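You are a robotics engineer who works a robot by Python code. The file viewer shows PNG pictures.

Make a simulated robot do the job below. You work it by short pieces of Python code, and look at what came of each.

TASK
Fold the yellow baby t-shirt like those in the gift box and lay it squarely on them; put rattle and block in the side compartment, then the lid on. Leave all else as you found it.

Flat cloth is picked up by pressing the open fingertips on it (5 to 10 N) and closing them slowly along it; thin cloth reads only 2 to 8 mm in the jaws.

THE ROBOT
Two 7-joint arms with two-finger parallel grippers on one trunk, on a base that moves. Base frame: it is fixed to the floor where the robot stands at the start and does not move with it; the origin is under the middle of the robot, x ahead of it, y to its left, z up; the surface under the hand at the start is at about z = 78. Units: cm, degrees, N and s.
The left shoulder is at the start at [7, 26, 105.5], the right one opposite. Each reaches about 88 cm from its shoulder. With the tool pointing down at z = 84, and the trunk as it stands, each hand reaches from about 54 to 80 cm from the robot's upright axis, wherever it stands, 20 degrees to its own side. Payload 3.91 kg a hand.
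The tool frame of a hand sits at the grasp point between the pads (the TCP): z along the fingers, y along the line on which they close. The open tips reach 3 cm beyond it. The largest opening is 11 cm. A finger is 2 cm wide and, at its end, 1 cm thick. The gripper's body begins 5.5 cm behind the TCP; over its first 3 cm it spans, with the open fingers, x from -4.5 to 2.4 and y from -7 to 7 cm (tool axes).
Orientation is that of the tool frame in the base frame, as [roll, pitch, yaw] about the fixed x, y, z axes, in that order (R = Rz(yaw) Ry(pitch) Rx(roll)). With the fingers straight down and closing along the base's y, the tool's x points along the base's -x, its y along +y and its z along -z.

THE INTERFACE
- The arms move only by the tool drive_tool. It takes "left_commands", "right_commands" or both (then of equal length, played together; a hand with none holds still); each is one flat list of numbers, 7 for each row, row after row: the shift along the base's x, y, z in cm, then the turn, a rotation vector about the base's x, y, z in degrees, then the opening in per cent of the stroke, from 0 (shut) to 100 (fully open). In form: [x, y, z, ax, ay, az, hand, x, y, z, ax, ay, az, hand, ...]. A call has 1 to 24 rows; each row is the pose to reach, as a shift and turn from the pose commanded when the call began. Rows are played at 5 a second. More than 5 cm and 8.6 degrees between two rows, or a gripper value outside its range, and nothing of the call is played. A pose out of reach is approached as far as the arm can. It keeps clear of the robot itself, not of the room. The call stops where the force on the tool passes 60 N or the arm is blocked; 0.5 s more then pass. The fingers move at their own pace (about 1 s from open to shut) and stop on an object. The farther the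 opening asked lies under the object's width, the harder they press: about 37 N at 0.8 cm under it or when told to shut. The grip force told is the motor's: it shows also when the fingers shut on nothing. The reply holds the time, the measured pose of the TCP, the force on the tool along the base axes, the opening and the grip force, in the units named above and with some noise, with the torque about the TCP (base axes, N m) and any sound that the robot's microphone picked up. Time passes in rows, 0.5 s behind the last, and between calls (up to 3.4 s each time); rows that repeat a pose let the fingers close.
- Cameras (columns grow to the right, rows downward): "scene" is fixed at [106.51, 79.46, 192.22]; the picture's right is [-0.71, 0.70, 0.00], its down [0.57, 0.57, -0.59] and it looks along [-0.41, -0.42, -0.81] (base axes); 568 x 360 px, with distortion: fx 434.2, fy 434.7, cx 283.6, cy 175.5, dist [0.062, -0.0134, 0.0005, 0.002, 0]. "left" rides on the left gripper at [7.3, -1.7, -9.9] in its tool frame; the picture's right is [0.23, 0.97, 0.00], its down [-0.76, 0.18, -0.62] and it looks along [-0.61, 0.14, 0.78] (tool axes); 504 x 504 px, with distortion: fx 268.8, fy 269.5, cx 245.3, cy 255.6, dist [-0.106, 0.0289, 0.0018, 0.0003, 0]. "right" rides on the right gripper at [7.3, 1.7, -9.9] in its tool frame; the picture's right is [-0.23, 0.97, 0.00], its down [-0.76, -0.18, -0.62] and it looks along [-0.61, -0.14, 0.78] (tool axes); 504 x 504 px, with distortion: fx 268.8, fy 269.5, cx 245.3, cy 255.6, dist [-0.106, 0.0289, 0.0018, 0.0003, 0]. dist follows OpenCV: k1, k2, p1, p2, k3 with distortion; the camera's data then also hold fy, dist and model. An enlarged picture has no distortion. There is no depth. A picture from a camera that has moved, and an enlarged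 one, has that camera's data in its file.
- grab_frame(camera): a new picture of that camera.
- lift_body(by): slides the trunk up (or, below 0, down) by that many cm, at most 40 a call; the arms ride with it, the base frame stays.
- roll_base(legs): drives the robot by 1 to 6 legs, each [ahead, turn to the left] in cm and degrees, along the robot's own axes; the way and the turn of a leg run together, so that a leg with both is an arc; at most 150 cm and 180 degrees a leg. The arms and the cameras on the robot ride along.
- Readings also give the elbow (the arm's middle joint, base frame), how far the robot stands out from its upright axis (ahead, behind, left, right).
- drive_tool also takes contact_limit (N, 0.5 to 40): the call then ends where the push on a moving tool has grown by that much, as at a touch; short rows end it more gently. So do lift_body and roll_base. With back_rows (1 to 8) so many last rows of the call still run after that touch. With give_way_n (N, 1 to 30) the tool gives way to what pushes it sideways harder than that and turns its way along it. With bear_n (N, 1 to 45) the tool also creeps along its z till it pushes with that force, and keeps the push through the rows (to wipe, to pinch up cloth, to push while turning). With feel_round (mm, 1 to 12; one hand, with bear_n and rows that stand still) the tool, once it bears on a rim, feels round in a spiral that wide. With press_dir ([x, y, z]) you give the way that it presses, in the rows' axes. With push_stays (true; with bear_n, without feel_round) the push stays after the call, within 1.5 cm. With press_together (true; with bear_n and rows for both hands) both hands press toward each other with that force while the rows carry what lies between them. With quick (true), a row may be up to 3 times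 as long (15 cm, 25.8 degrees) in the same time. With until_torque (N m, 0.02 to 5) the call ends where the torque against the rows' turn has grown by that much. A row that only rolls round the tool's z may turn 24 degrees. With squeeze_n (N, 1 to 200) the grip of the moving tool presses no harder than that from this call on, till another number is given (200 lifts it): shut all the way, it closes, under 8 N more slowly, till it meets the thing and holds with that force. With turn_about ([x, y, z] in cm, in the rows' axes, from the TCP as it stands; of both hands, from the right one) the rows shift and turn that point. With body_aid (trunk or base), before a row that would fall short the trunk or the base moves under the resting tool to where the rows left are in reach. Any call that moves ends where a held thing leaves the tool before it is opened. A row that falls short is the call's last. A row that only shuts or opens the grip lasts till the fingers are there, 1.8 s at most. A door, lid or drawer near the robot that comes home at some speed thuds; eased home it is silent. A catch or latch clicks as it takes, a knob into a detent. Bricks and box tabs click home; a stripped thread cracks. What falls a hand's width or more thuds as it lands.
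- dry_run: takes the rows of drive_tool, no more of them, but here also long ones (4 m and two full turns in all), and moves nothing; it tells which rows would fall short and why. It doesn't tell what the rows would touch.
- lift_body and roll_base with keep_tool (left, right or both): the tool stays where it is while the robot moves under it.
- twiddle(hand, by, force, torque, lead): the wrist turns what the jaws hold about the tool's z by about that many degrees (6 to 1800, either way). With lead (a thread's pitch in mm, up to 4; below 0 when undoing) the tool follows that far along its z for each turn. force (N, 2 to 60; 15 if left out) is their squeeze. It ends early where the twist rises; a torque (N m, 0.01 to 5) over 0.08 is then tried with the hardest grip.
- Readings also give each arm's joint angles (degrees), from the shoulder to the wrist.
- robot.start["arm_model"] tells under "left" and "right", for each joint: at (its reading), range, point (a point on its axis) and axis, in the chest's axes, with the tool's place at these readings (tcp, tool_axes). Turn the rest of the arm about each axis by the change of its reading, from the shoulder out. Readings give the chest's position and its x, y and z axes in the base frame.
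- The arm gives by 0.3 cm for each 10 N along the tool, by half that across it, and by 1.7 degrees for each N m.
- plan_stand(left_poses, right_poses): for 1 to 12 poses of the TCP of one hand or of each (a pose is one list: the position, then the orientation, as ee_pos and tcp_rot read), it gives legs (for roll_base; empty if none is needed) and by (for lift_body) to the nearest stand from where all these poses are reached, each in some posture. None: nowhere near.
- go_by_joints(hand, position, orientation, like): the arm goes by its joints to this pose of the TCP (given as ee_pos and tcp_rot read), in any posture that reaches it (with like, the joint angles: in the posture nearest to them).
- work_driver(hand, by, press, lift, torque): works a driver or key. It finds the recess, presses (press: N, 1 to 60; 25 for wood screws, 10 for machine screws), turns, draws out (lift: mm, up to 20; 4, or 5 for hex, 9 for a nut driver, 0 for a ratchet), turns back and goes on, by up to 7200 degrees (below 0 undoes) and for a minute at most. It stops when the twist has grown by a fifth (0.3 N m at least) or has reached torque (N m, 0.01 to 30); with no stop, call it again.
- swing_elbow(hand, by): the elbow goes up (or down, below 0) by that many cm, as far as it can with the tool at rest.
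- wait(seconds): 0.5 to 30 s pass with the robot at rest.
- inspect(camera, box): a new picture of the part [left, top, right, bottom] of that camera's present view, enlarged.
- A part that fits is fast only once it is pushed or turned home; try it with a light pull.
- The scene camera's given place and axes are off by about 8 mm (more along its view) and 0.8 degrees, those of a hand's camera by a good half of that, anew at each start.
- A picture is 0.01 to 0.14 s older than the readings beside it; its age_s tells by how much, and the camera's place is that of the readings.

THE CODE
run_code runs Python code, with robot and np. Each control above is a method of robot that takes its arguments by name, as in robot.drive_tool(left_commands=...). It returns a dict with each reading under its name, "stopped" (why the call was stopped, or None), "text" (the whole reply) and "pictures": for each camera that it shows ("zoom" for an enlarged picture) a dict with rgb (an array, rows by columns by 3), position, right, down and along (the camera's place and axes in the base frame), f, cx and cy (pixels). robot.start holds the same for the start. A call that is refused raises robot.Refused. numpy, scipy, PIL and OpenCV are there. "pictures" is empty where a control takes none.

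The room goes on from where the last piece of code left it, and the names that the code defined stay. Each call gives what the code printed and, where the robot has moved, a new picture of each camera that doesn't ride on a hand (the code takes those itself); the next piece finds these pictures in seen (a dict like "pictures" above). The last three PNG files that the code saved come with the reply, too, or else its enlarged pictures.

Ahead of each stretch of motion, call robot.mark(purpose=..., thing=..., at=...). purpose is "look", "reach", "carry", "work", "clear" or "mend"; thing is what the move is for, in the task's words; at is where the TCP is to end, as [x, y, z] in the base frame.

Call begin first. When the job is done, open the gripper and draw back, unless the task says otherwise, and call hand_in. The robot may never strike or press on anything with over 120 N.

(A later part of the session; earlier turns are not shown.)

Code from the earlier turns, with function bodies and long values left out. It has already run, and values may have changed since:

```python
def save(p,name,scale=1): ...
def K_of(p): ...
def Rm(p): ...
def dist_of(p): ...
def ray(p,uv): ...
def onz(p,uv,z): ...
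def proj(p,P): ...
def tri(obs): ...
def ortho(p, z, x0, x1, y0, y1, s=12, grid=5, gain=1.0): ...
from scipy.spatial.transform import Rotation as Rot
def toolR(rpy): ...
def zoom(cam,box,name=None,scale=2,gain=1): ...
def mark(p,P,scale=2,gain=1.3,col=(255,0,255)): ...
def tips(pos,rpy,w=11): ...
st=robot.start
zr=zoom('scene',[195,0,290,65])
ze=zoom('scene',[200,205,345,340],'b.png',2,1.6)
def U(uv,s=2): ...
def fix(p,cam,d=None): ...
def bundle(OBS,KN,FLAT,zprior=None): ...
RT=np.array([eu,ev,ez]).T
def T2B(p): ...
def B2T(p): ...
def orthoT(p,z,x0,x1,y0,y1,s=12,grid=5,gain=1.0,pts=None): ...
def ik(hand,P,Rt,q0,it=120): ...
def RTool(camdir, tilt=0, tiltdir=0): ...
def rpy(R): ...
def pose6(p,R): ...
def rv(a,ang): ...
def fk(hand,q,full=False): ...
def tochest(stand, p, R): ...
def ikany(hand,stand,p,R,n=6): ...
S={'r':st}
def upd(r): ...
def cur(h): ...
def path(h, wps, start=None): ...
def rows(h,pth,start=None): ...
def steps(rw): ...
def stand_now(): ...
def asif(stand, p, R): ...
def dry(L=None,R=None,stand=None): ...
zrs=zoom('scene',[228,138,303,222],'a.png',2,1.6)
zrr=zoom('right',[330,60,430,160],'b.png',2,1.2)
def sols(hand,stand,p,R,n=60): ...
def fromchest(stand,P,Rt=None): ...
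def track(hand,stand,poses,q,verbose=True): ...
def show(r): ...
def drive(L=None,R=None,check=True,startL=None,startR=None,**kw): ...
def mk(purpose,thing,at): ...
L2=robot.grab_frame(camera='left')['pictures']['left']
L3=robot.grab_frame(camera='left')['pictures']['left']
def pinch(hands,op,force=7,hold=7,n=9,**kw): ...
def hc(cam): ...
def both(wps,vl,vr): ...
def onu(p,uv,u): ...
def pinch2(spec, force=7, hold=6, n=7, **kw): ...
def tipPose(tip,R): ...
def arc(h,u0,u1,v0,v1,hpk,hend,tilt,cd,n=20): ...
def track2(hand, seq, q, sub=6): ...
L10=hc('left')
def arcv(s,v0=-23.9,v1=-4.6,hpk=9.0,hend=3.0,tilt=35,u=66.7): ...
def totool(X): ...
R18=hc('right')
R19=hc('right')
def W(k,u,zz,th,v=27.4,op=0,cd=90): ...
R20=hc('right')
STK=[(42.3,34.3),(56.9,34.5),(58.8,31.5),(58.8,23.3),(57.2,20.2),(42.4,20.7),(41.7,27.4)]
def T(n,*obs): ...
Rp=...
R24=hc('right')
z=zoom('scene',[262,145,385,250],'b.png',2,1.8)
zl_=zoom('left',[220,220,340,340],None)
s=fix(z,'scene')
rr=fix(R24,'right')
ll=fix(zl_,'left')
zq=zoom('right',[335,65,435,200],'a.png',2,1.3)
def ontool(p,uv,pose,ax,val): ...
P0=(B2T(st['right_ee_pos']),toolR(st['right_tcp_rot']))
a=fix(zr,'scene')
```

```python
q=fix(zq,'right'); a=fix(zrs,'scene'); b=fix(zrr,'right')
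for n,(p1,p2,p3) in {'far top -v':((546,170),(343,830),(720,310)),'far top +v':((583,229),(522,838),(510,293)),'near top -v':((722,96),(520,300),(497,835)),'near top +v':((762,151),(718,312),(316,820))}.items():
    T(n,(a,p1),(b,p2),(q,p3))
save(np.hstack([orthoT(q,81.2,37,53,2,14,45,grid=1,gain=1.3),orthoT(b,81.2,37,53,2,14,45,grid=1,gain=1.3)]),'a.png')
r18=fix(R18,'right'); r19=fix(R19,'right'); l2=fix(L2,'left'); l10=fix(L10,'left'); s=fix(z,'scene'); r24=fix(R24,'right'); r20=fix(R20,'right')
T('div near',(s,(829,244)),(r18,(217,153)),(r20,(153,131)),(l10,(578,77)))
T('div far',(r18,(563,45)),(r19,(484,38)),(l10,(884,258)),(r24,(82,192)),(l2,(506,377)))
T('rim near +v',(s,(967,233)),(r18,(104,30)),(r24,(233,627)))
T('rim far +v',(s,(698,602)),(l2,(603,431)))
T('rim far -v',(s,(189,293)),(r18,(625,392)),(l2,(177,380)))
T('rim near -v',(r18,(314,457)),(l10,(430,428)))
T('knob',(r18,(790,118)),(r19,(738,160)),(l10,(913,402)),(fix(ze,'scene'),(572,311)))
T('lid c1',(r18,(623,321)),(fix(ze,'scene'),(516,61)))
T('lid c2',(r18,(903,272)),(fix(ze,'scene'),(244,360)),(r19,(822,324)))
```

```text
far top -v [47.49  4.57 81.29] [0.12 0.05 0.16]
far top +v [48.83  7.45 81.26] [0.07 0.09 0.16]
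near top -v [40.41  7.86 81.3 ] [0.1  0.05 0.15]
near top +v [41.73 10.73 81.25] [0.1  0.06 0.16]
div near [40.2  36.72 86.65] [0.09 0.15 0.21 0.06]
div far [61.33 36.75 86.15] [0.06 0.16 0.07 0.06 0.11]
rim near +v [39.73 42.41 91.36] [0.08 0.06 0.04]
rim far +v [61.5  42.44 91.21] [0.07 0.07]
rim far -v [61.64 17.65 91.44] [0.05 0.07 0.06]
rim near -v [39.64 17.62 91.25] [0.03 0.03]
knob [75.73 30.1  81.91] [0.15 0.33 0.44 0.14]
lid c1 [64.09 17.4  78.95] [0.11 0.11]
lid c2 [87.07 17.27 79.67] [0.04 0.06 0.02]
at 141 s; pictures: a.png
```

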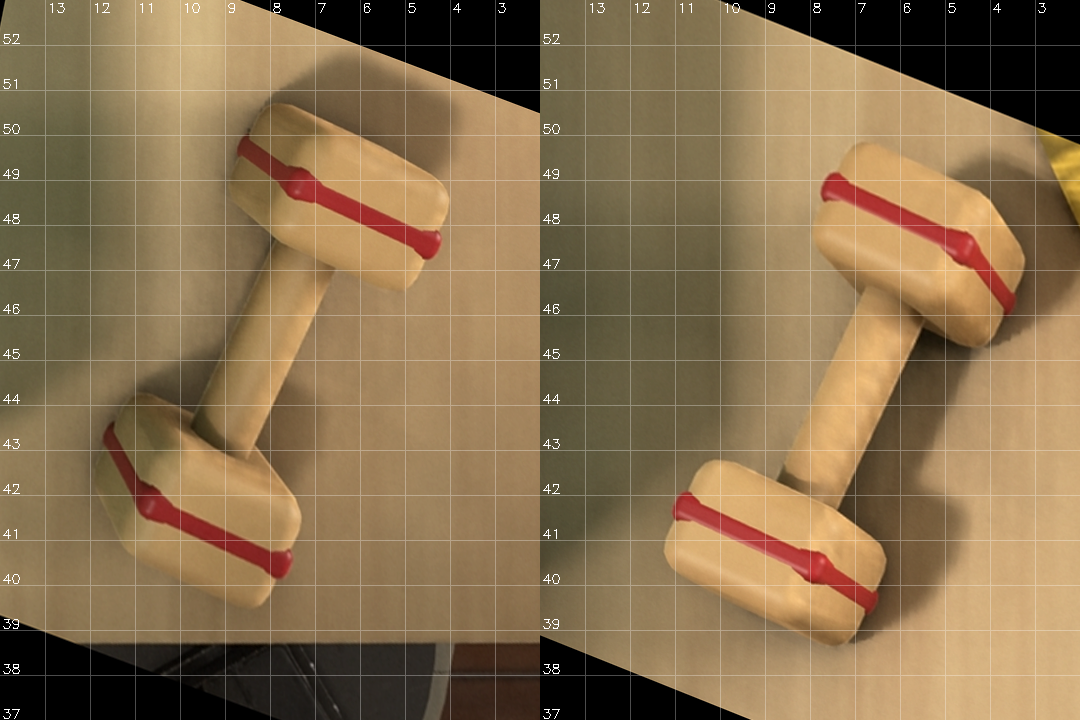

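```python
qL=np.array(S['r']['left_joint angles']); s0=stand_now()
for hd in(-4,-10):
    stn=(s0[0],s0[1],hd,s0[3]); print('heading',hd)
    P,Rt=fk('left',qL); Rc=Rot.from_euler('z',hd,degrees=True).as_matrix(); first=(stn,fromchest(stn,P),RT@Rc@Rt)
    ps=[([44.6,7.65,95],RTool(65,4,65)),([44.6,7.65,83],RTool(65,4,65)),([45,9,101],RTool(65,4,65)),([47.3,39.5,100],RTool(90,4,90)),([47.3,39.5,83.3],RTool(90,4,90)),([47.3,39.5,98],RTool(90,4,90)),([65.5,11.2,97],RTool(104,4,104)),([65.5,11.2,83],RTool(104,4,104)),([55.7,39.5,100],RTool(90,4,90)),([55.7,39.5,83.3],RTool(90,4,90)),([55.7,39.5,98],RTool(90,4,90)),([75.7,30,97],RTool(90)),([75.7,30,82.5],RTool(90)),([75.7,30,99],RTool(90)),([50.6,30,99],RTool(90)),([50.6,30,94],RTool(90))]
    track2('left',[first]+[(stn,p,R) for p,R in ps],qL,4)
```

```text
heading -4
[ -4. 117.] [ 40.  27. 122.] [ 165.   43. -121.  129.  -78.   55.   92.] err 0.0 margin 5 (j1) elbow [ 25.  48. 146.]
[ -4. 117.] [45.  8. 95.] [ 117.    9. -116.  129.  -61.    9.   94.] err 0.0 margin 15 (j4) elbow [ 48.  26. 134.]
[ -4. 117.] [45.  8. 83.] [  99.    7. -122.  122.  -63.   -8.   90.] err 0.0 margin 21 (j5) elbow [ 52.  24. 122.]
[ -4. 117.] [ 45   9 101] [ 125.   14. -113.  130.  -62.   18.   92.] err 0.0 margin 14 (j4) elbow [ 45.  29. 138.]
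[ -4. 117.] [ 47.  40. 100.] [ 138.   59. -136.  128.  -78.   14.   64.] err 0.0 margin 6 (j5) elbow [ 32.  55. 132.]
[ -4. 117.] [47. 40. 83.] [ 101.   62. -124.  121.  -70.  -10.   60.] err 0.0 margin 14 (j5) elbow [ 36.  56. 120.]
[ -4. 117.] [47. 40. 98.] [ 133.   60. -135.  128.  -77.   11.   65.] err 0.0 margin 7 (j5) elbow [ 33.  55. 130.]
[ -4. 117.] [66. 11. 97.] [ 113.    9. -126.   80.  -67.   28.   86.] err 0.0 margin 17 (j5) elbow [ 49.  26. 131.]
[ -4. 117.] [66. 11. 83.] [  96.    9. -123.   73.  -65.   14.   83.] err 0.0 margin 19 (j5) elbow [ 52.  26. 120.]
[ -4. 117.] [ 56.  40. 100.] [ 130.   51. -134.  108.  -75.   17.   54.] err 0.0 margin 9 (j5) elbow [ 37.  51. 132.]
[ -4. 117.] [56. 40. 83.] [ 100.   54. -123.  102.  -68.   -2.   51.] err 0.0 margin 16 (j5) elbow [ 40.  52. 120.]
[ -4. 117.] [56. 40. 98.] [ 126.   52. -133.  108.  -74.   14.   54.] err 0.0 margin 10 (j5) elbow [ 37.  52. 131.]
[ -4. 117.] [76. 30. 97.] [ 106.   16. -137.   43.  -71.   41.   32.] err 0.0 margin 10 (j3) elbow [ 50.  31. 126.]
[ -4. 117.] [76. 30. 82.] [  89.   14. -130.   31.  -65.   33.   29.] err 0.0 margin 17 (j3) elbow [ 51.  29. 115.]
[ -4. 117.] [76. 30. 99.] [ 108.   15. -139.   42.  -72.   44.   31.] err 0.0 margin 8 (j3) elbow [ 50.  30. 127.]
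[ -4. 117.] [51. 30. 99.] [ 126.   48. -126.  125.  -70.   15.   76.] err 0.0 margin 14 (j5) elbow [ 39.  50. 132.]
[ -4. 117.] [51. 30. 94.] [ 118.   48. -125.  125.  -69.    7.   76.] err 0.0 margin 15 (j5) elbow [ 40.  50. 129.]
heading -10
[-10. 117.] [ 43.  23. 122.] [ 165.   43. -121.  129.  -78.   55.   92.] err 0.0 margin 5 (j1) elbow [ 30.  46. 146.]
[-10. 117.] [45.  8. 95.] [ 118.   15. -118.  135.  -61.    7.  100.] err 0.0 margin 9 (j4) elbow [ 51.  25. 134.]
[-10. 117.] [45.  8. 83.] [  99.   13. -123.  128.  -64.  -11.   95.] err 0.0 margin 16 (j4) elbow [ 54.  23. 122.]
[-10. 117.] [ 45   9 101] [ 127.   19. -115.  136.  -62.   17.   97.] err 0.0 margin 8 (j4) elbow [ 48.  28. 138.]
[-10. 117.] [ 47.  40. 100.] [ 147.   66. -144.  132.  -81.   14.   67.] err 2.9 margin 3 (j3) elbow [ 33.  55. 130.]
[-10. 117.] [47. 40. 83.] [ 102.   72. -125.  125.  -72.  -12.   60.] err 0.0 margin 12 (j5) elbow [ 36.  56. 119.]
[-10. 117.] [47. 40. 98.] [ 145.   68. -144.  132.  -81.   11.   66.] err 0.2 margin 3 (j3) elbow [ 33.  56. 129.]
[-10. 117.] [66. 11. 97.] [ 115.   18. -126.   89.  -67.   24.   91.] err 0.0 margin 17 (j5) elbow [ 52.  27. 131.]
[-10. 117.] [66. 11. 83.] [  97.   19. -122.   82.  -65.   10.   87.] err 0.0 margin 19 (j5) elbow [ 54.  27. 120.]
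[-10. 117.] [ 56.  40. 100.] [ 137.   60. -139.  113.  -79.   15.   55.] err 0.0 margin 5 (j5) elbow [ 38.  52. 131.]
[-10. 117.] [56. 40. 83.] [ 101.   64. -123.  107.  -69.   -5.   52.] err 0.0 margin 15 (j5) elbow [ 41.  53. 119.]
[-10. 117.] [56. 40. 98.] [ 133.   61. -137.  113.  -78.   12.   55.] err 0.0 margin 6 (j5) elbow [ 38.  53. 129.]
[-10. 117.] [76. 30. 97.] [ 110.   29. -133.   57.  -71.   32.   36.] err 0.0 margin 13 (j5) elbow [ 52.  34. 127.]
[-10. 117.] [76. 30. 82.] [  91.   29. -122.   49.  -66.   21.   33.] err 0.0 margin 18 (j5) elbow [ 53.  34. 116.]
[-10. 117.] [76. 30. 99.] [ 112.   28. -134.   56.  -73.   34.   35.] err 0.0 margin 11 (j5) elbow [ 51.  34. 128.]
[-10. 117.] [51. 30. 99.] [ 131.   57. -129.  131.  -74.   14.   79.] err 0.0 margin 10 (j5) elbow [ 40.  51. 131.]
[-10. 117.] [51. 30. 94.] [ 121.   58. -127.  130.  -72.    6.   78.] err 0.0 margin 12 (j5) elbow [ 41.  51. 128.]
at 141 s; pictures: none, as the robot has not moved
```

```python
mk('reach','rattle',[44.6,7.65,83])
r=upd(robot.roll_base(legs=[[0,-33.5]])); show(r)
Rra=RTool(65,4,65)
pr,Rr=cur('right')
Lp=path('left',[(9,[44,10,106],RTool(78,2,65),90),(17,tipPose([44.6,7.65,85.5],Rra),Rra,100)])
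Rp=path('right',[(10,[46,-27,106],RTool(-20),60),(17,[46,-27,106],RTool(-20),60)])
r=drive(Lp,Rp)
L25=hc('left'); save(mark(fix(L25,'left'),T2B([[47.49,4.57,81.29],[48.83,7.45,81.26],[40.41,7.86,81.3],[41.73,10.73,81.25]])),'a.png')
z=zoom('scene',[235,120,330,200],'b.png',2,1.6)
```

```text
stopped: None t 143.3
left [ 39.83  27.39 121.99] z axis [-0. -0. -1.] F [0.34 0.25 0.4 ] w 6.71 f 0.1 q [162.3, 43.5, -116.8, 129.2, -81.0, 55.0, 91.5]
right [ 55.    -6.52 101.06] z axis [ 0.  0. -1.] F [ 0.08 -0.11  0.1 ] w 3.96 f 0.0 q [115.9, 2.7, -109.5, 94.4, -69.6, 24.3, 38.8]
stand [  4.96  -0.29  -3.65 117.48]
steps {'left_commands': (np.float64(3.24), np.float64(2.48)), 'right_commands': (np.float64(3.59), np.float64(2.09))}
dry: every row is in reach
stopped: None t 147.1
left [44.55  7.37 88.45] z axis [ 0.03  0.07 -1.  ] F [0.23 0.17 0.5 ] w 11.0 f 0.0 q [109.8, 5.5, -122.8, 125.5, -58.0, 0.0, 92.9]
right [ 46.05 -27.05 106.02] z axis [ 0.  0. -1.] F [ 0.1  -0.02 -0.2 ] w 6.6 f 0.0 q [130.2, 35.2, -114.7, 126.6, -70.5, 25.7, 15.4]
stand [  4.97  -0.29  -3.55 117.56]
> left joints allow a turn about the tool's z of: [260.0, -80.0]
> right joints allow a turn about the tool's z of: [150.0, -180.0]
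at 147 s; pictures: scene, a.png, b.png
```

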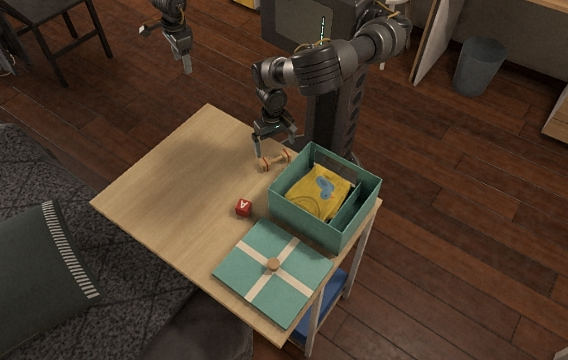

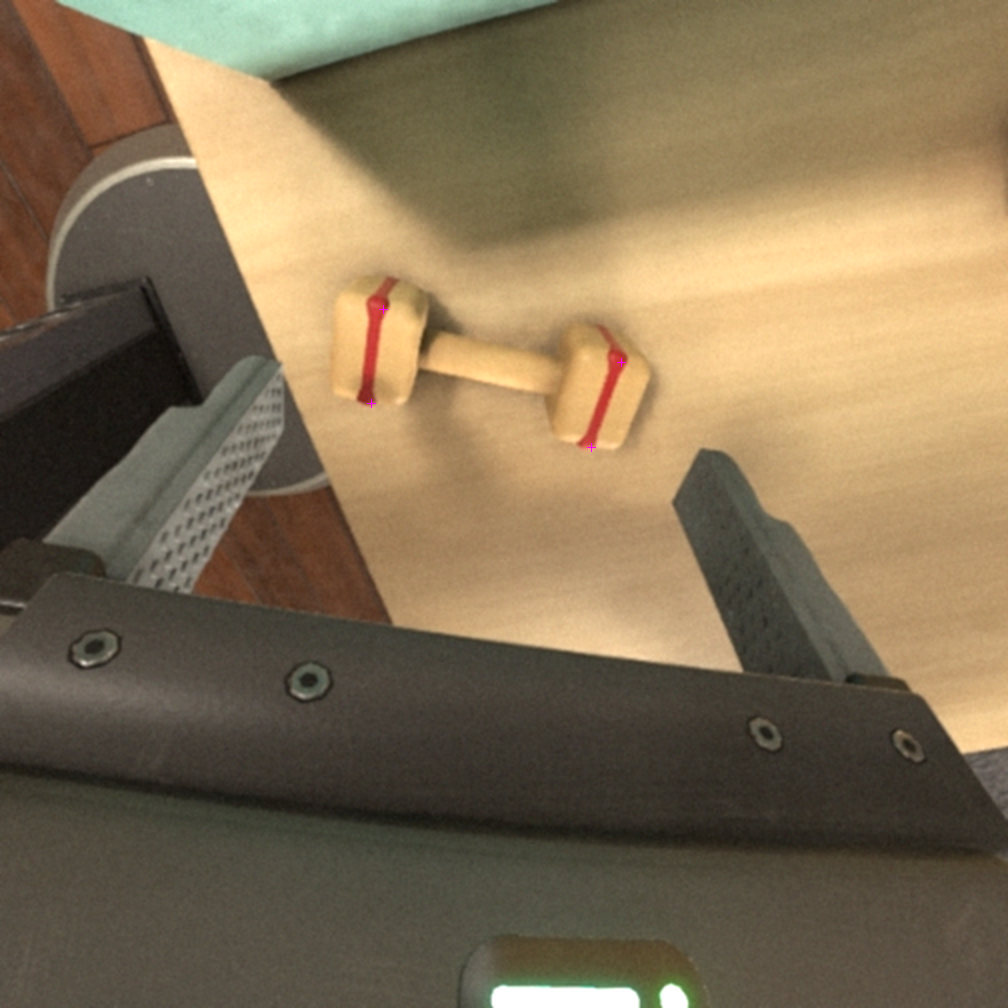

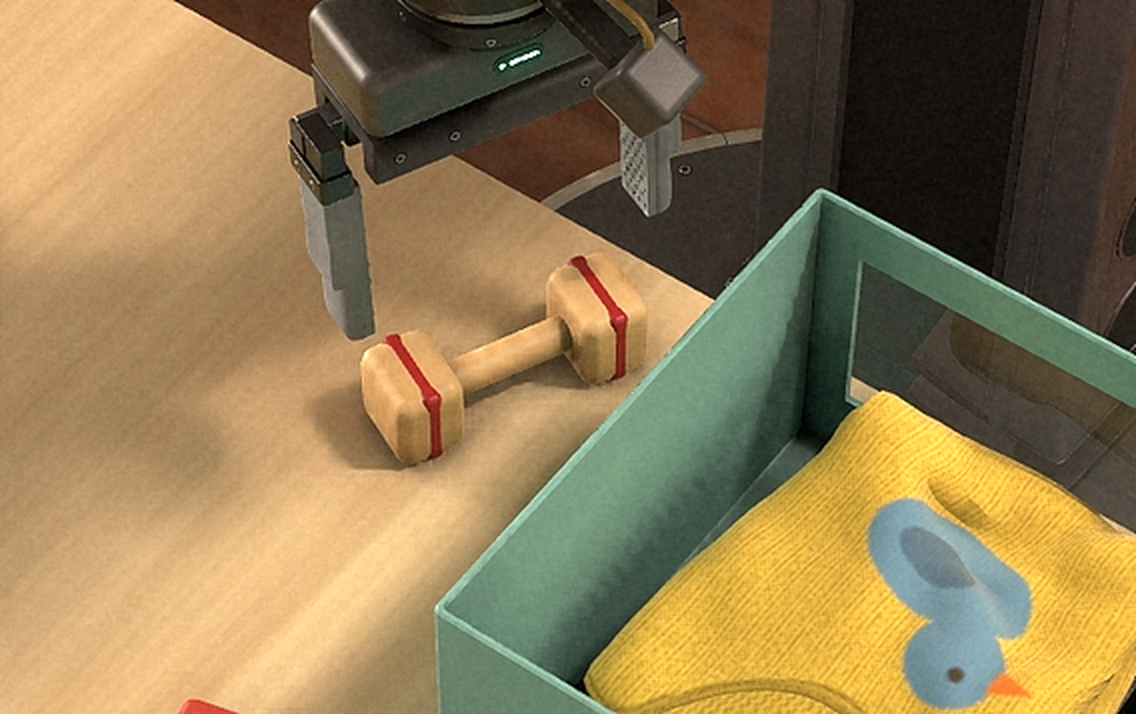

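```python
r=drive(path('left',[(8,tipPose([44.5,7.72,79.9],Rra),Rra,100)]),None,contact_limit=4)
L26=hc('left'); save(L26,'a.png',2)
if r['stopped'] is None:
    p,Rr=cur('left'); r=drive([(p,Rr,0)]*4,None,squeeze_n=20)
    save(hc('left'),'b.png',2)
```

```text
steps {'left_commands': (np.float64(0.7), np.float64(0.03))}
dry: every row is in reach
stopped: None t 149.8
left [44.42  7.55 82.92] z axis [ 0.03  0.07 -1.  ] F [ 0.3  -0.05  0.4 ] w 11.0 f 0.1 q [102.7, 3.9, -127.3, 121.8, -56.3, -6.7, 90.2]
right [ 46.05 -27.06 106.01] z axis [ 0.  0. -1.] F [ 0.17 -0.23  0.  ] w 6.6 f 0.1 q [130.3, 35.2, -114.6, 126.6, -70.5, 25.8, 15.4]
stand [  4.97  -0.29  -3.55 117.51]
> left joints allow a turn about the tool's z of: [260.0, -80.0]
steps {'left_commands': (np.float64(0.0), np.float64(0.0))}
dry: every row is in reach
stopped: None t 151.2
left [44.43  7.54 82.92] z axis [ 0.03  0.06 -1.  ] F [0.13 0.18 0.6 ] w 10.52 f 18.0 q [102.7, 4.0, -127.3, 122.0, -56.3, -7.1, 90.2]
right [ 46.04 -27.06 106.02] z axis [ 0.  0. -1.] F [ 0.18 -0.13 -0.1 ] w 6.6 f 0.1 q [130.3, 35.2, -114.6, 126.6, -70.5, 25.8, 15.4]
stand [  4.97  -0.29  -3.55 117.51]
> left joints allow a turn about the tool's z of: [260.0, -80.0]
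at 151 s; pictures: scene, a.png, b.png
```

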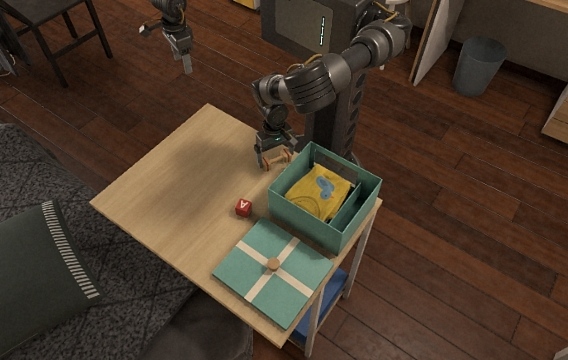

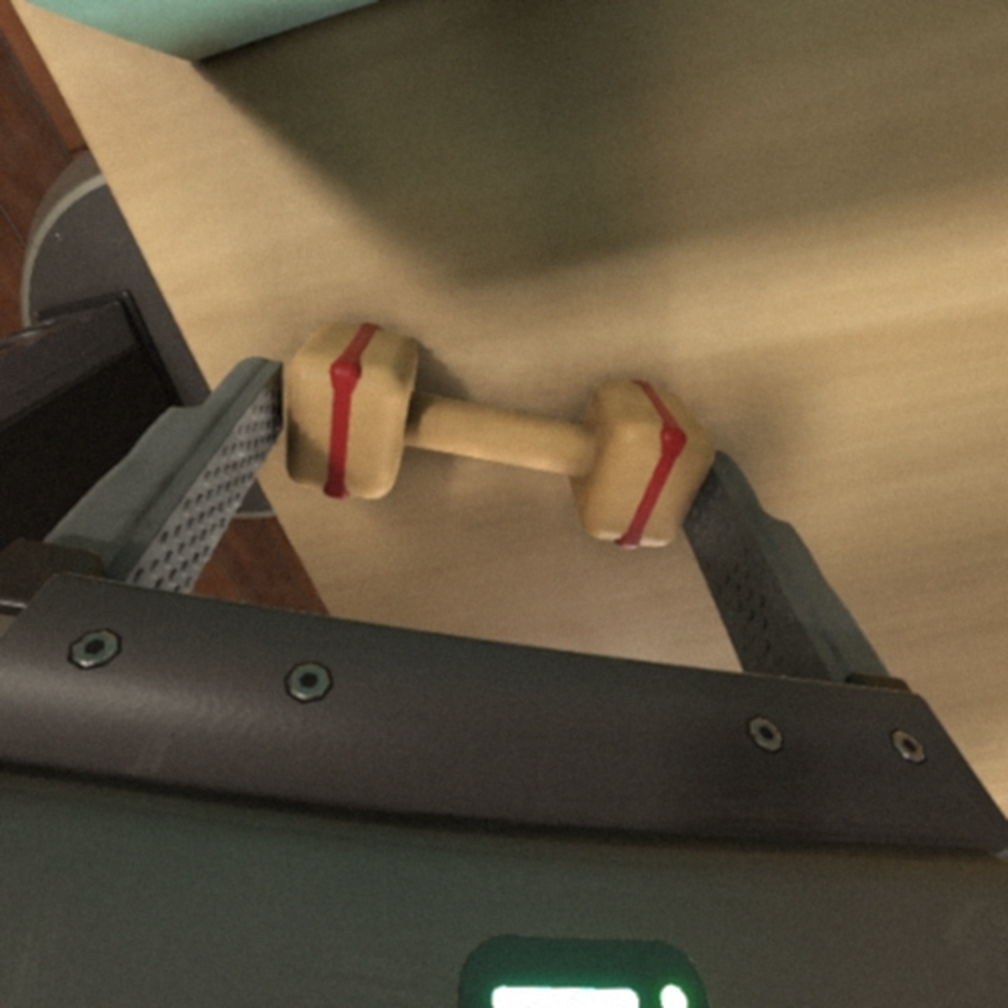

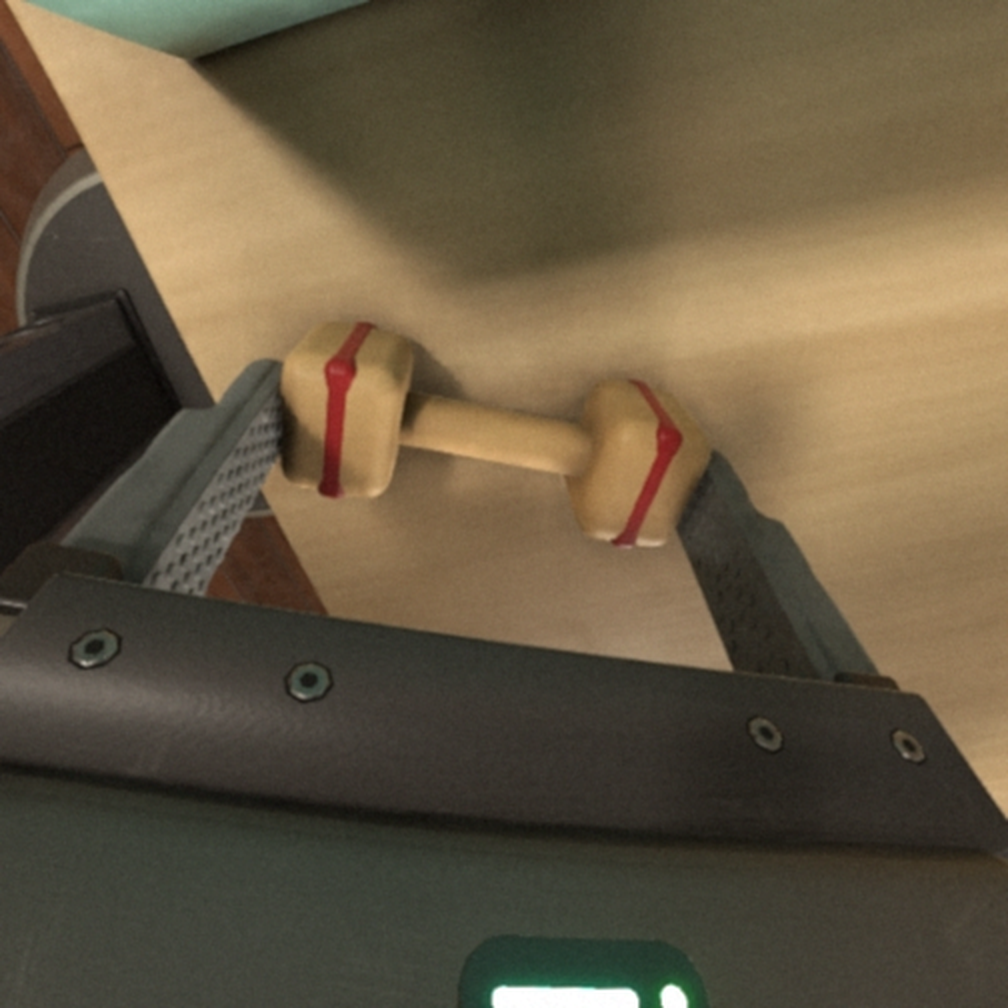

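```python
Rin=RTool(90,4,90)
mk('carry','rattle',tipPose([47.5,39.5,80.2],Rin))
Lp=path('left',[(6,tipPose([44.8,7.5,93],Rra),Rra,0),(9,tipPose([45.5,14,97],RTool(70,4,70)),RTool(70,4,70),0),(17,tipPose([47.3,37,97],Rin),Rin,0),(21,tipPose([47.5,39.5,94.3],Rin),Rin,0)])
r=drive(Lp,None)
L27=hc('left'); 
BOX=np.array([[39.7,42.42,91.3],[61.55,42.42,91.3],[61.6,17.65,91.3],[39.65,17.62,91.3],[40.0,36.75,86.4],[61.25,36.75,86.4]])
save(mark(fix(L27,'left'),T2B(BOX)),'a.png')
z=zoom('scene',[290,140,400,250],'b.png',2,1.8)
```

```text
steps {'left_commands': (np.float64(3.53), np.float64(2.5))}
dry: every row is in reach
stopped: None t 155.8
left [47.44 39.32 97.32] z axis [-0.01  0.07 -1.  ] F [0.36 0.35 0.2 ] w 10.52 f 18.2 q [133.7, 57.8, -137.9, 126.9, -73.9, 10.5, 64.6]
right [ 46.04 -27.04 106.02] z axis [ 0.  0. -1.] F [ 0.17 -0.23 -0.2 ] w 6.6 f 0.0 q [130.3, 35.2, -114.6, 126.6, -70.5, 25.8, 15.4]
stand [  4.97  -0.29  -3.55 117.51]
> left joints allow a turn about the tool's z of: [230.0, -100.0]
at 156 s; pictures: scene, a.png, b.png
```

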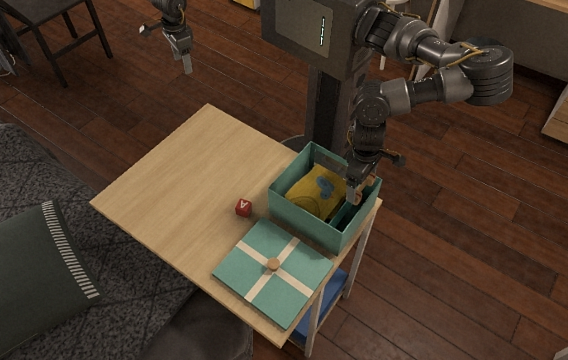

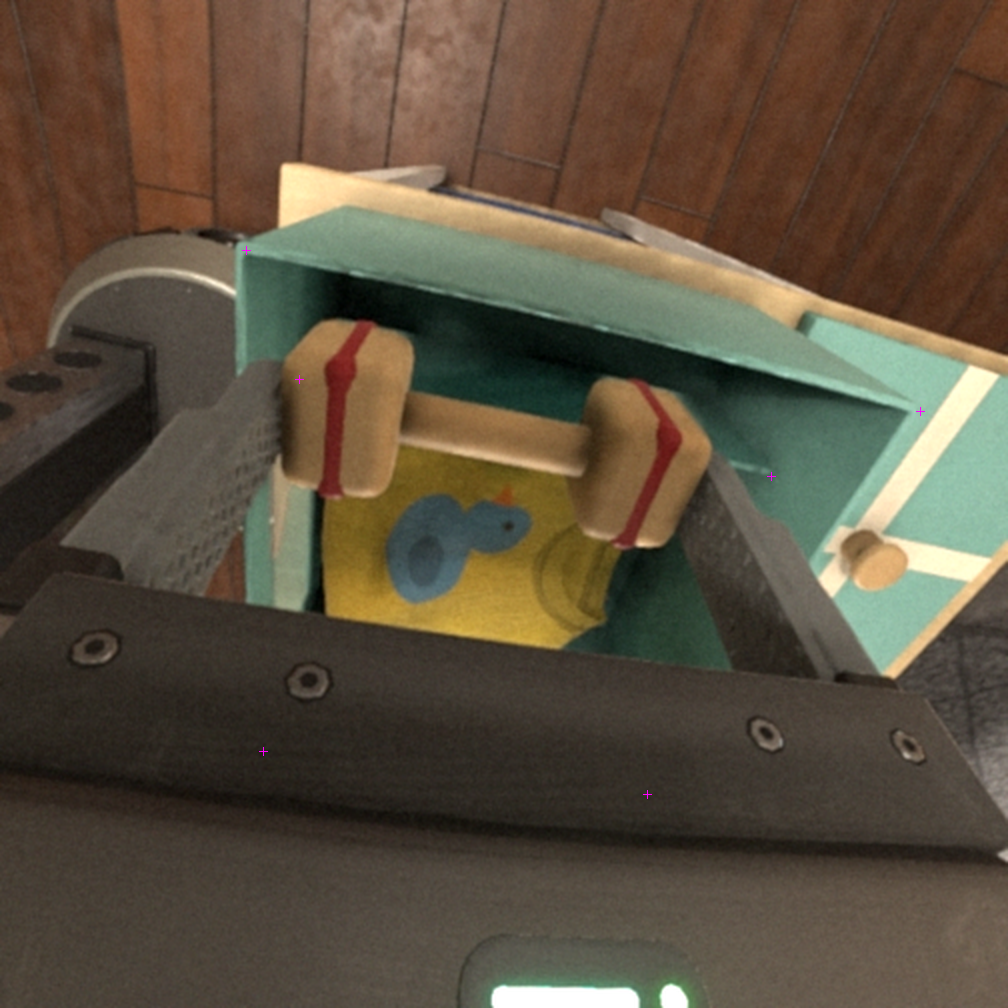

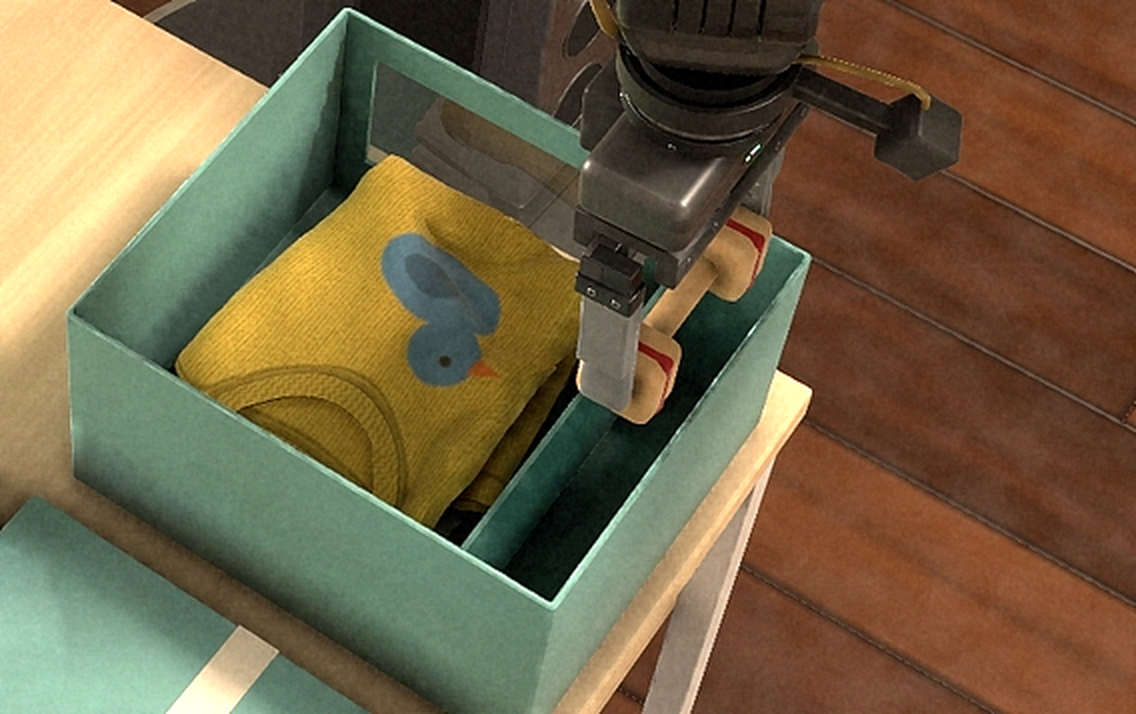

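```python
Lp=[(tipPose([47.5,39.55,zz],Rin),Rin,0) for zz in list(np.linspace(94.3,81.2,9)[1:])+[80.8,80.5,80.2,79.9]]
r=drive(Lp,None,contact_limit=3)
p,Rr=cur('left'); print('tips',p+3*B2T(Rr[:,2]))
save(hc('left'),'a.png',2); z=zoom('scene',[290,140,400,250],'b.png',2,1.8)
```

```text
steps {'left_commands': (np.float64(1.67), np.float64(0.34))}
dry: every row is in reach
stopped: stopped in row 12 (left hand): the force on the tool changed by as much as was asked; the commanded pose now lies on the row's line, as far along as the tool got t 162.4
left [47.51 39.33 83.24] z axis [ 0.    0.07 -1.  ] F [0.54 0.22 0.2 ] w 10.52 f 18.4 q [102.7, 60.5, -126.8, 120.2, -67.8, -9.4, 60.6]
right [ 46.02 -27.07 105.92] z axis [ 0.  0. -1.] F [ 0.17 -0.23 -0.1 ] w 6.6 f 0.2 q [130.7, 35.1, -115.3, 126.7, -70.0, 25.8, 15.5]
stand [  4.97  -0.29  -3.55 117.43]
> left joints allow a turn about the tool's z of: [230.0, -110.0]
> stopped in row 12 (left hand): the force on the tool changed by as much as was asked; the commanded pose now lies on the row's line, as far along as the tool got
tips [47.52 39.54 80.25]
at 162 s; pictures: scene, a.png, b.png
```

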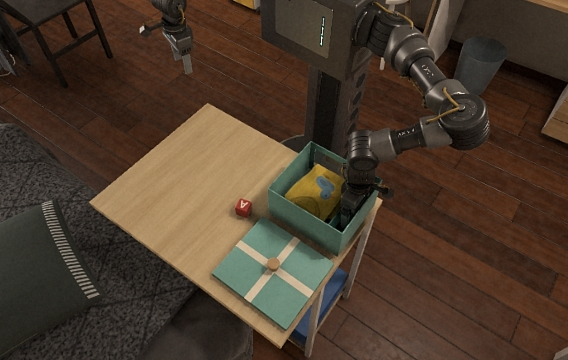

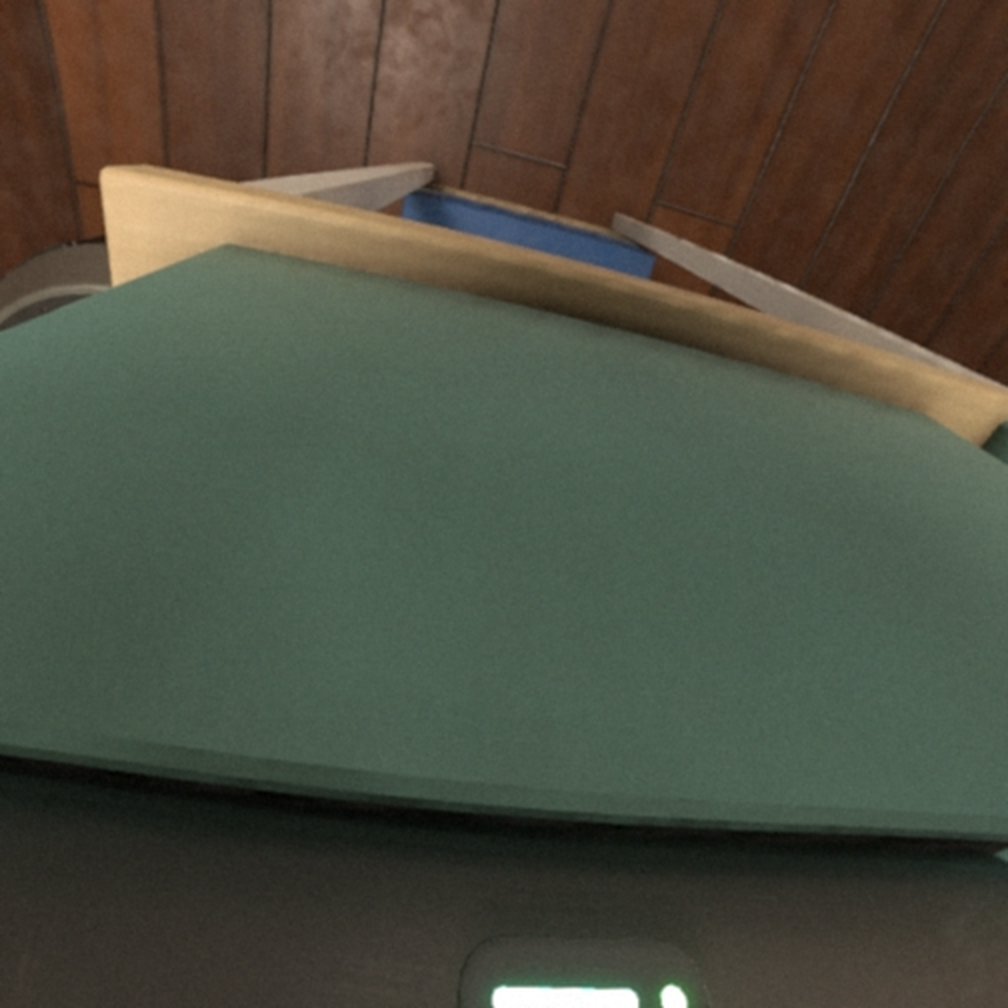

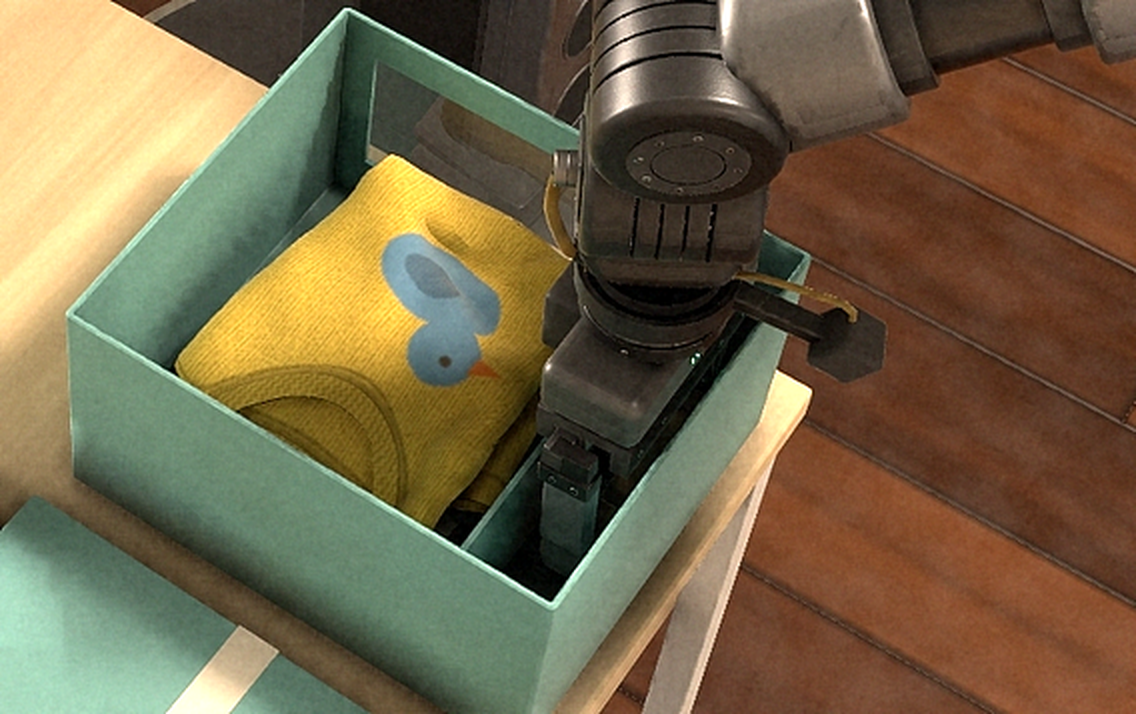

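```python
mk('clear','rattle',tipPose([47.5,39.5,94],Rin))
Lp=path('left',[(3,tipPose([47.5,39.55,80.3],Rin),Rin,100),(6,tipPose([47.55,39.5,83.5],Rin),Rin,100),(12,tipPose([47.8,39.0,94],Rin),Rin,100),(16,tipPose([51,31,98],RTool(93,4,93)),RTool(93,4,93),90)])
r=drive(Lp,None)
L28=hc('left'); save(np.clip(L28['rgb']*1.8,0,255).astype(np.uint8),'a.png',2)
Rb=RTool(104,4,104)
mk('reach','block',tipPose([65.5,11.2,80],Rb))
Lp=path('left',[(8,tipPose([64.5,13,96],Rb),Rb,60),(14,tipPose([65.5,11.2,85.5],Rb),Rb,52)])
r=drive(Lp,None)
L29=hc('left'); save(L29,'b.png',2)
save(orthoT(fix(L29,'left'),81.8,60,72,5,17,50,grid=1,gain=1.2),'c.png')
```

```text
steps {'left_commands': (np.float64(3.09), np.float64(0.75))}
dry: every row is in reach
stopped: None t 166.1
left [ 51.01  30.72 101.06] z axis [-0.01  0.07 -1.  ] F [0.51 0.02 0.6 ] w 9.9 f 0.0 q [128.0, 45.2, -124.2, 123.2, -75.5, 17.9, 78.6]
right [ 46.04 -27.08 105.91] z axis [ 0.  0. -1.] F [ 0.01 -0.61  0.1 ] w 6.6 f 0.0 q [130.8, 35.0, -115.2, 126.6, -70.0, 26.0, 15.4]
stand [  4.96  -0.29  -3.55 117.29]
> left joints allow a turn about the tool's z of: [250.0, -90.0]
steps {'left_commands': (np.float64(4.13), np.float64(1.37))}
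dry: every row is in reach
stopped: None t 169.4
left [65.55 11.06 88.39] z axis [-0.01  0.06 -1.  ] F [0.64 0.21 0.6 ] w 5.7 f 0.1 q [102.6, 9.2, -123.6, 76.4, -65.7, 18.8, 84.7]
right [ 46.04 -27.08 105.92] z axis [ 0.  0. -1.] F [-0.06 -0.4  -0.3 ] w 6.6 f 0.0 q [130.7, 35.1, -115.2, 126.6, -70.0, 25.9, 15.5]
stand [  4.97  -0.29  -3.55 117.41]
> left joints allow a turn about the tool's z of: [270.0, -90.0]
at 169 s; pictures: scene, a.png, b.png, c.png
```

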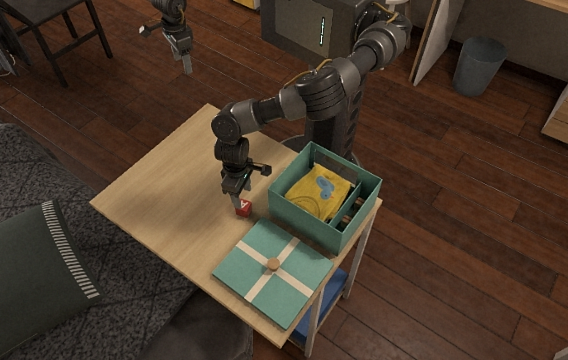

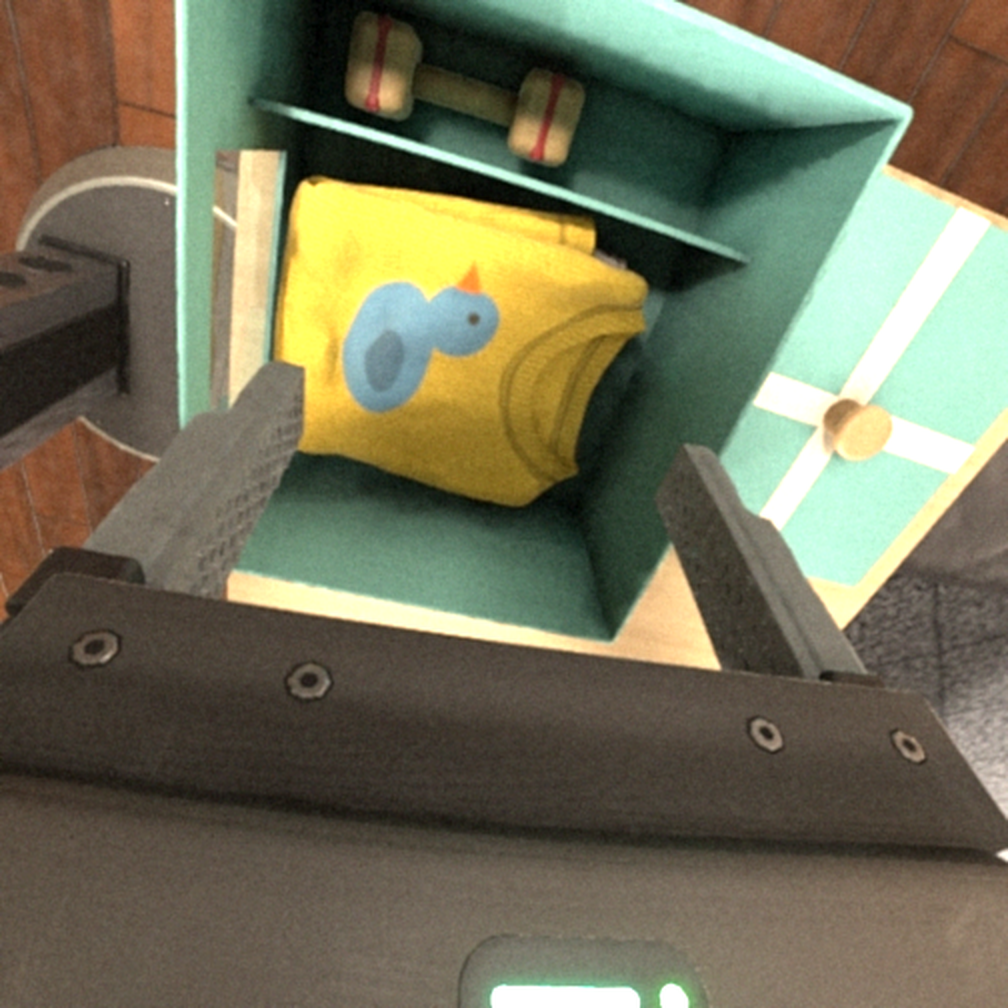

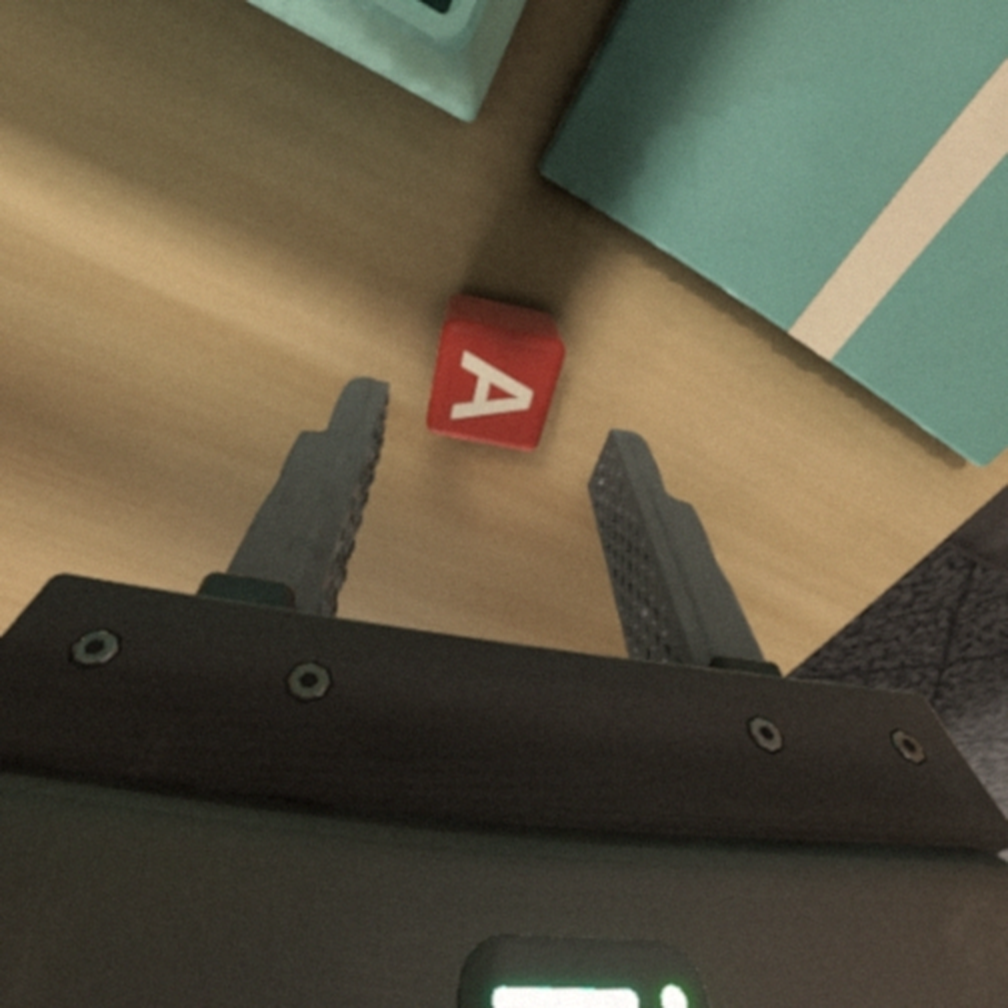

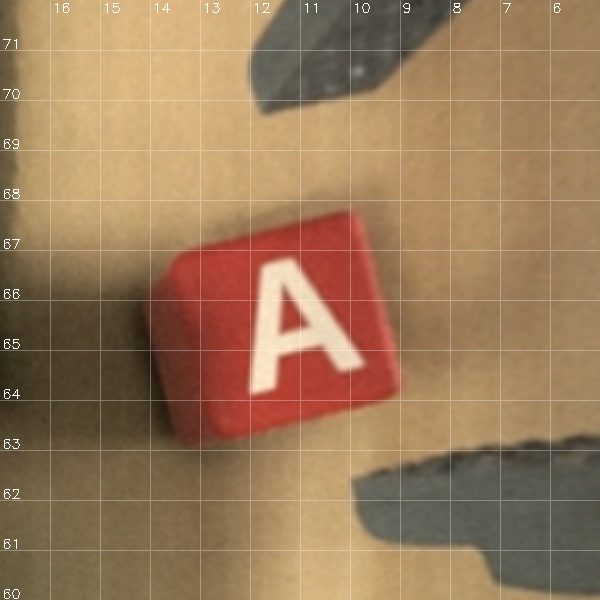

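```python
r=drive(path('left',[(5,tipPose([65.5,11.27,80.1],Rb),Rb,52)]),None)
p,Rr=cur('left'); r=drive([(p,Rr,0)]*4,None,squeeze_n=20)
assert 3.3<r['left_grip_width']<4.2
Rib=RTool(90,8.06,29.7)
mk('carry','block',tipPose([56.45,39.55,80.6],Rib))
Lp=path('left',[(6,tipPose([65.7,11.2,93],Rb),Rb,0),(9,tipPose([64,17,97],RTool(100,5,80)),RTool(100,5,80),0),(16,tipPose([57,37.5,97],Rib),Rib,0),(20,tipPose([56.3,39.5,93.8],Rib),Rib,0)])
r=drive(Lp,None)
L30=hc('left'); save(mark(fix(L30,'left'),T2B(BOX),gain=1.6),'a.png')
print(B2T(Rib[:,0]),B2T(Rib[:,1]))
save(orthoT(fix(L28,'left'),81.8,38,64,30,46,36,grid=1,gain=1.8),'b.png')
```

```text
steps {'left_commands': (np.float64(1.06), np.float64(0.06))}
dry: every row is in reach
stopped: None t 170.8
left [65.59 11.05 83.17] z axis [-0.02  0.07 -1.  ] F [0.44 0.24 0.4 ] w 5.7 f 0.0 q [97.6, 7.3, -126.7, 72.6, -61.9, 17.1, 84.2]
right [ 46.05 -27.04 105.93] z axis [ 0.  0. -1.] F [ 0.14 -0.43  0.2 ] w 6.6 f 0.1 q [130.8, 35.1, -115.2, 126.6, -70.0, 26.0, 15.4]
stand [  4.97  -0.29  -3.55 117.33]
> left joints allow a turn about the tool's z of: [270.0, -100.0]
steps {'left_commands': (np.float64(0.0), np.float64(0.0))}
dry: every row is in reach
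stopped: None t 172.8
left [65.54 11.04 83.14] z axis [-0.02  0.07 -1.  ] F [0.74 0.19 1.  ] w 3.92 f 16.8 q [97.5, 7.4, -126.6, 72.7, -61.9, 17.0, 84.2]
right [ 46.03 -27.07 105.92] z axis [ 0.  0. -1.] F [ 0.14 -0.43  0.  ] w 6.6 f 0.1 q [130.8, 35.1, -115.2, 126.6, -70.0, 26.0, 15.4]
stand [  4.97  -0.29  -3.55 117.33]
> left joints allow a turn about the tool's z of: [270.0, -100.0]
steps {'left_commands': (np.float64(3.89), np.float64(1.65))}
dry: every row is in reach
stopped: None t 177.3
left [55.93 39.34 96.82] z axis [ 0.12  0.07 -0.99] F [0.43 0.14 0.  ] w 3.92 f 17.3 q [126.4, 53.9, -133.6, 113.0, -69.8, 6.1, 57.5]
right [ 46.02 -27.05 105.93] z axis [ 0.  0. -1.] F [ 0.24 -0.44 -0.1 ] w 6.6 f 0.1 q [130.7, 35.1, -115.3, 126.6, -70.0, 25.8, 15.5]
stand [  4.97  -0.29  -3.55 117.44]
> left joints allow a turn about the tool's z of: [230.0, -110.0]
[-0.    1.    0.07] [ 0.99 -0.    0.12]
at 177 s; pictures: scene, a.png, b.png
```

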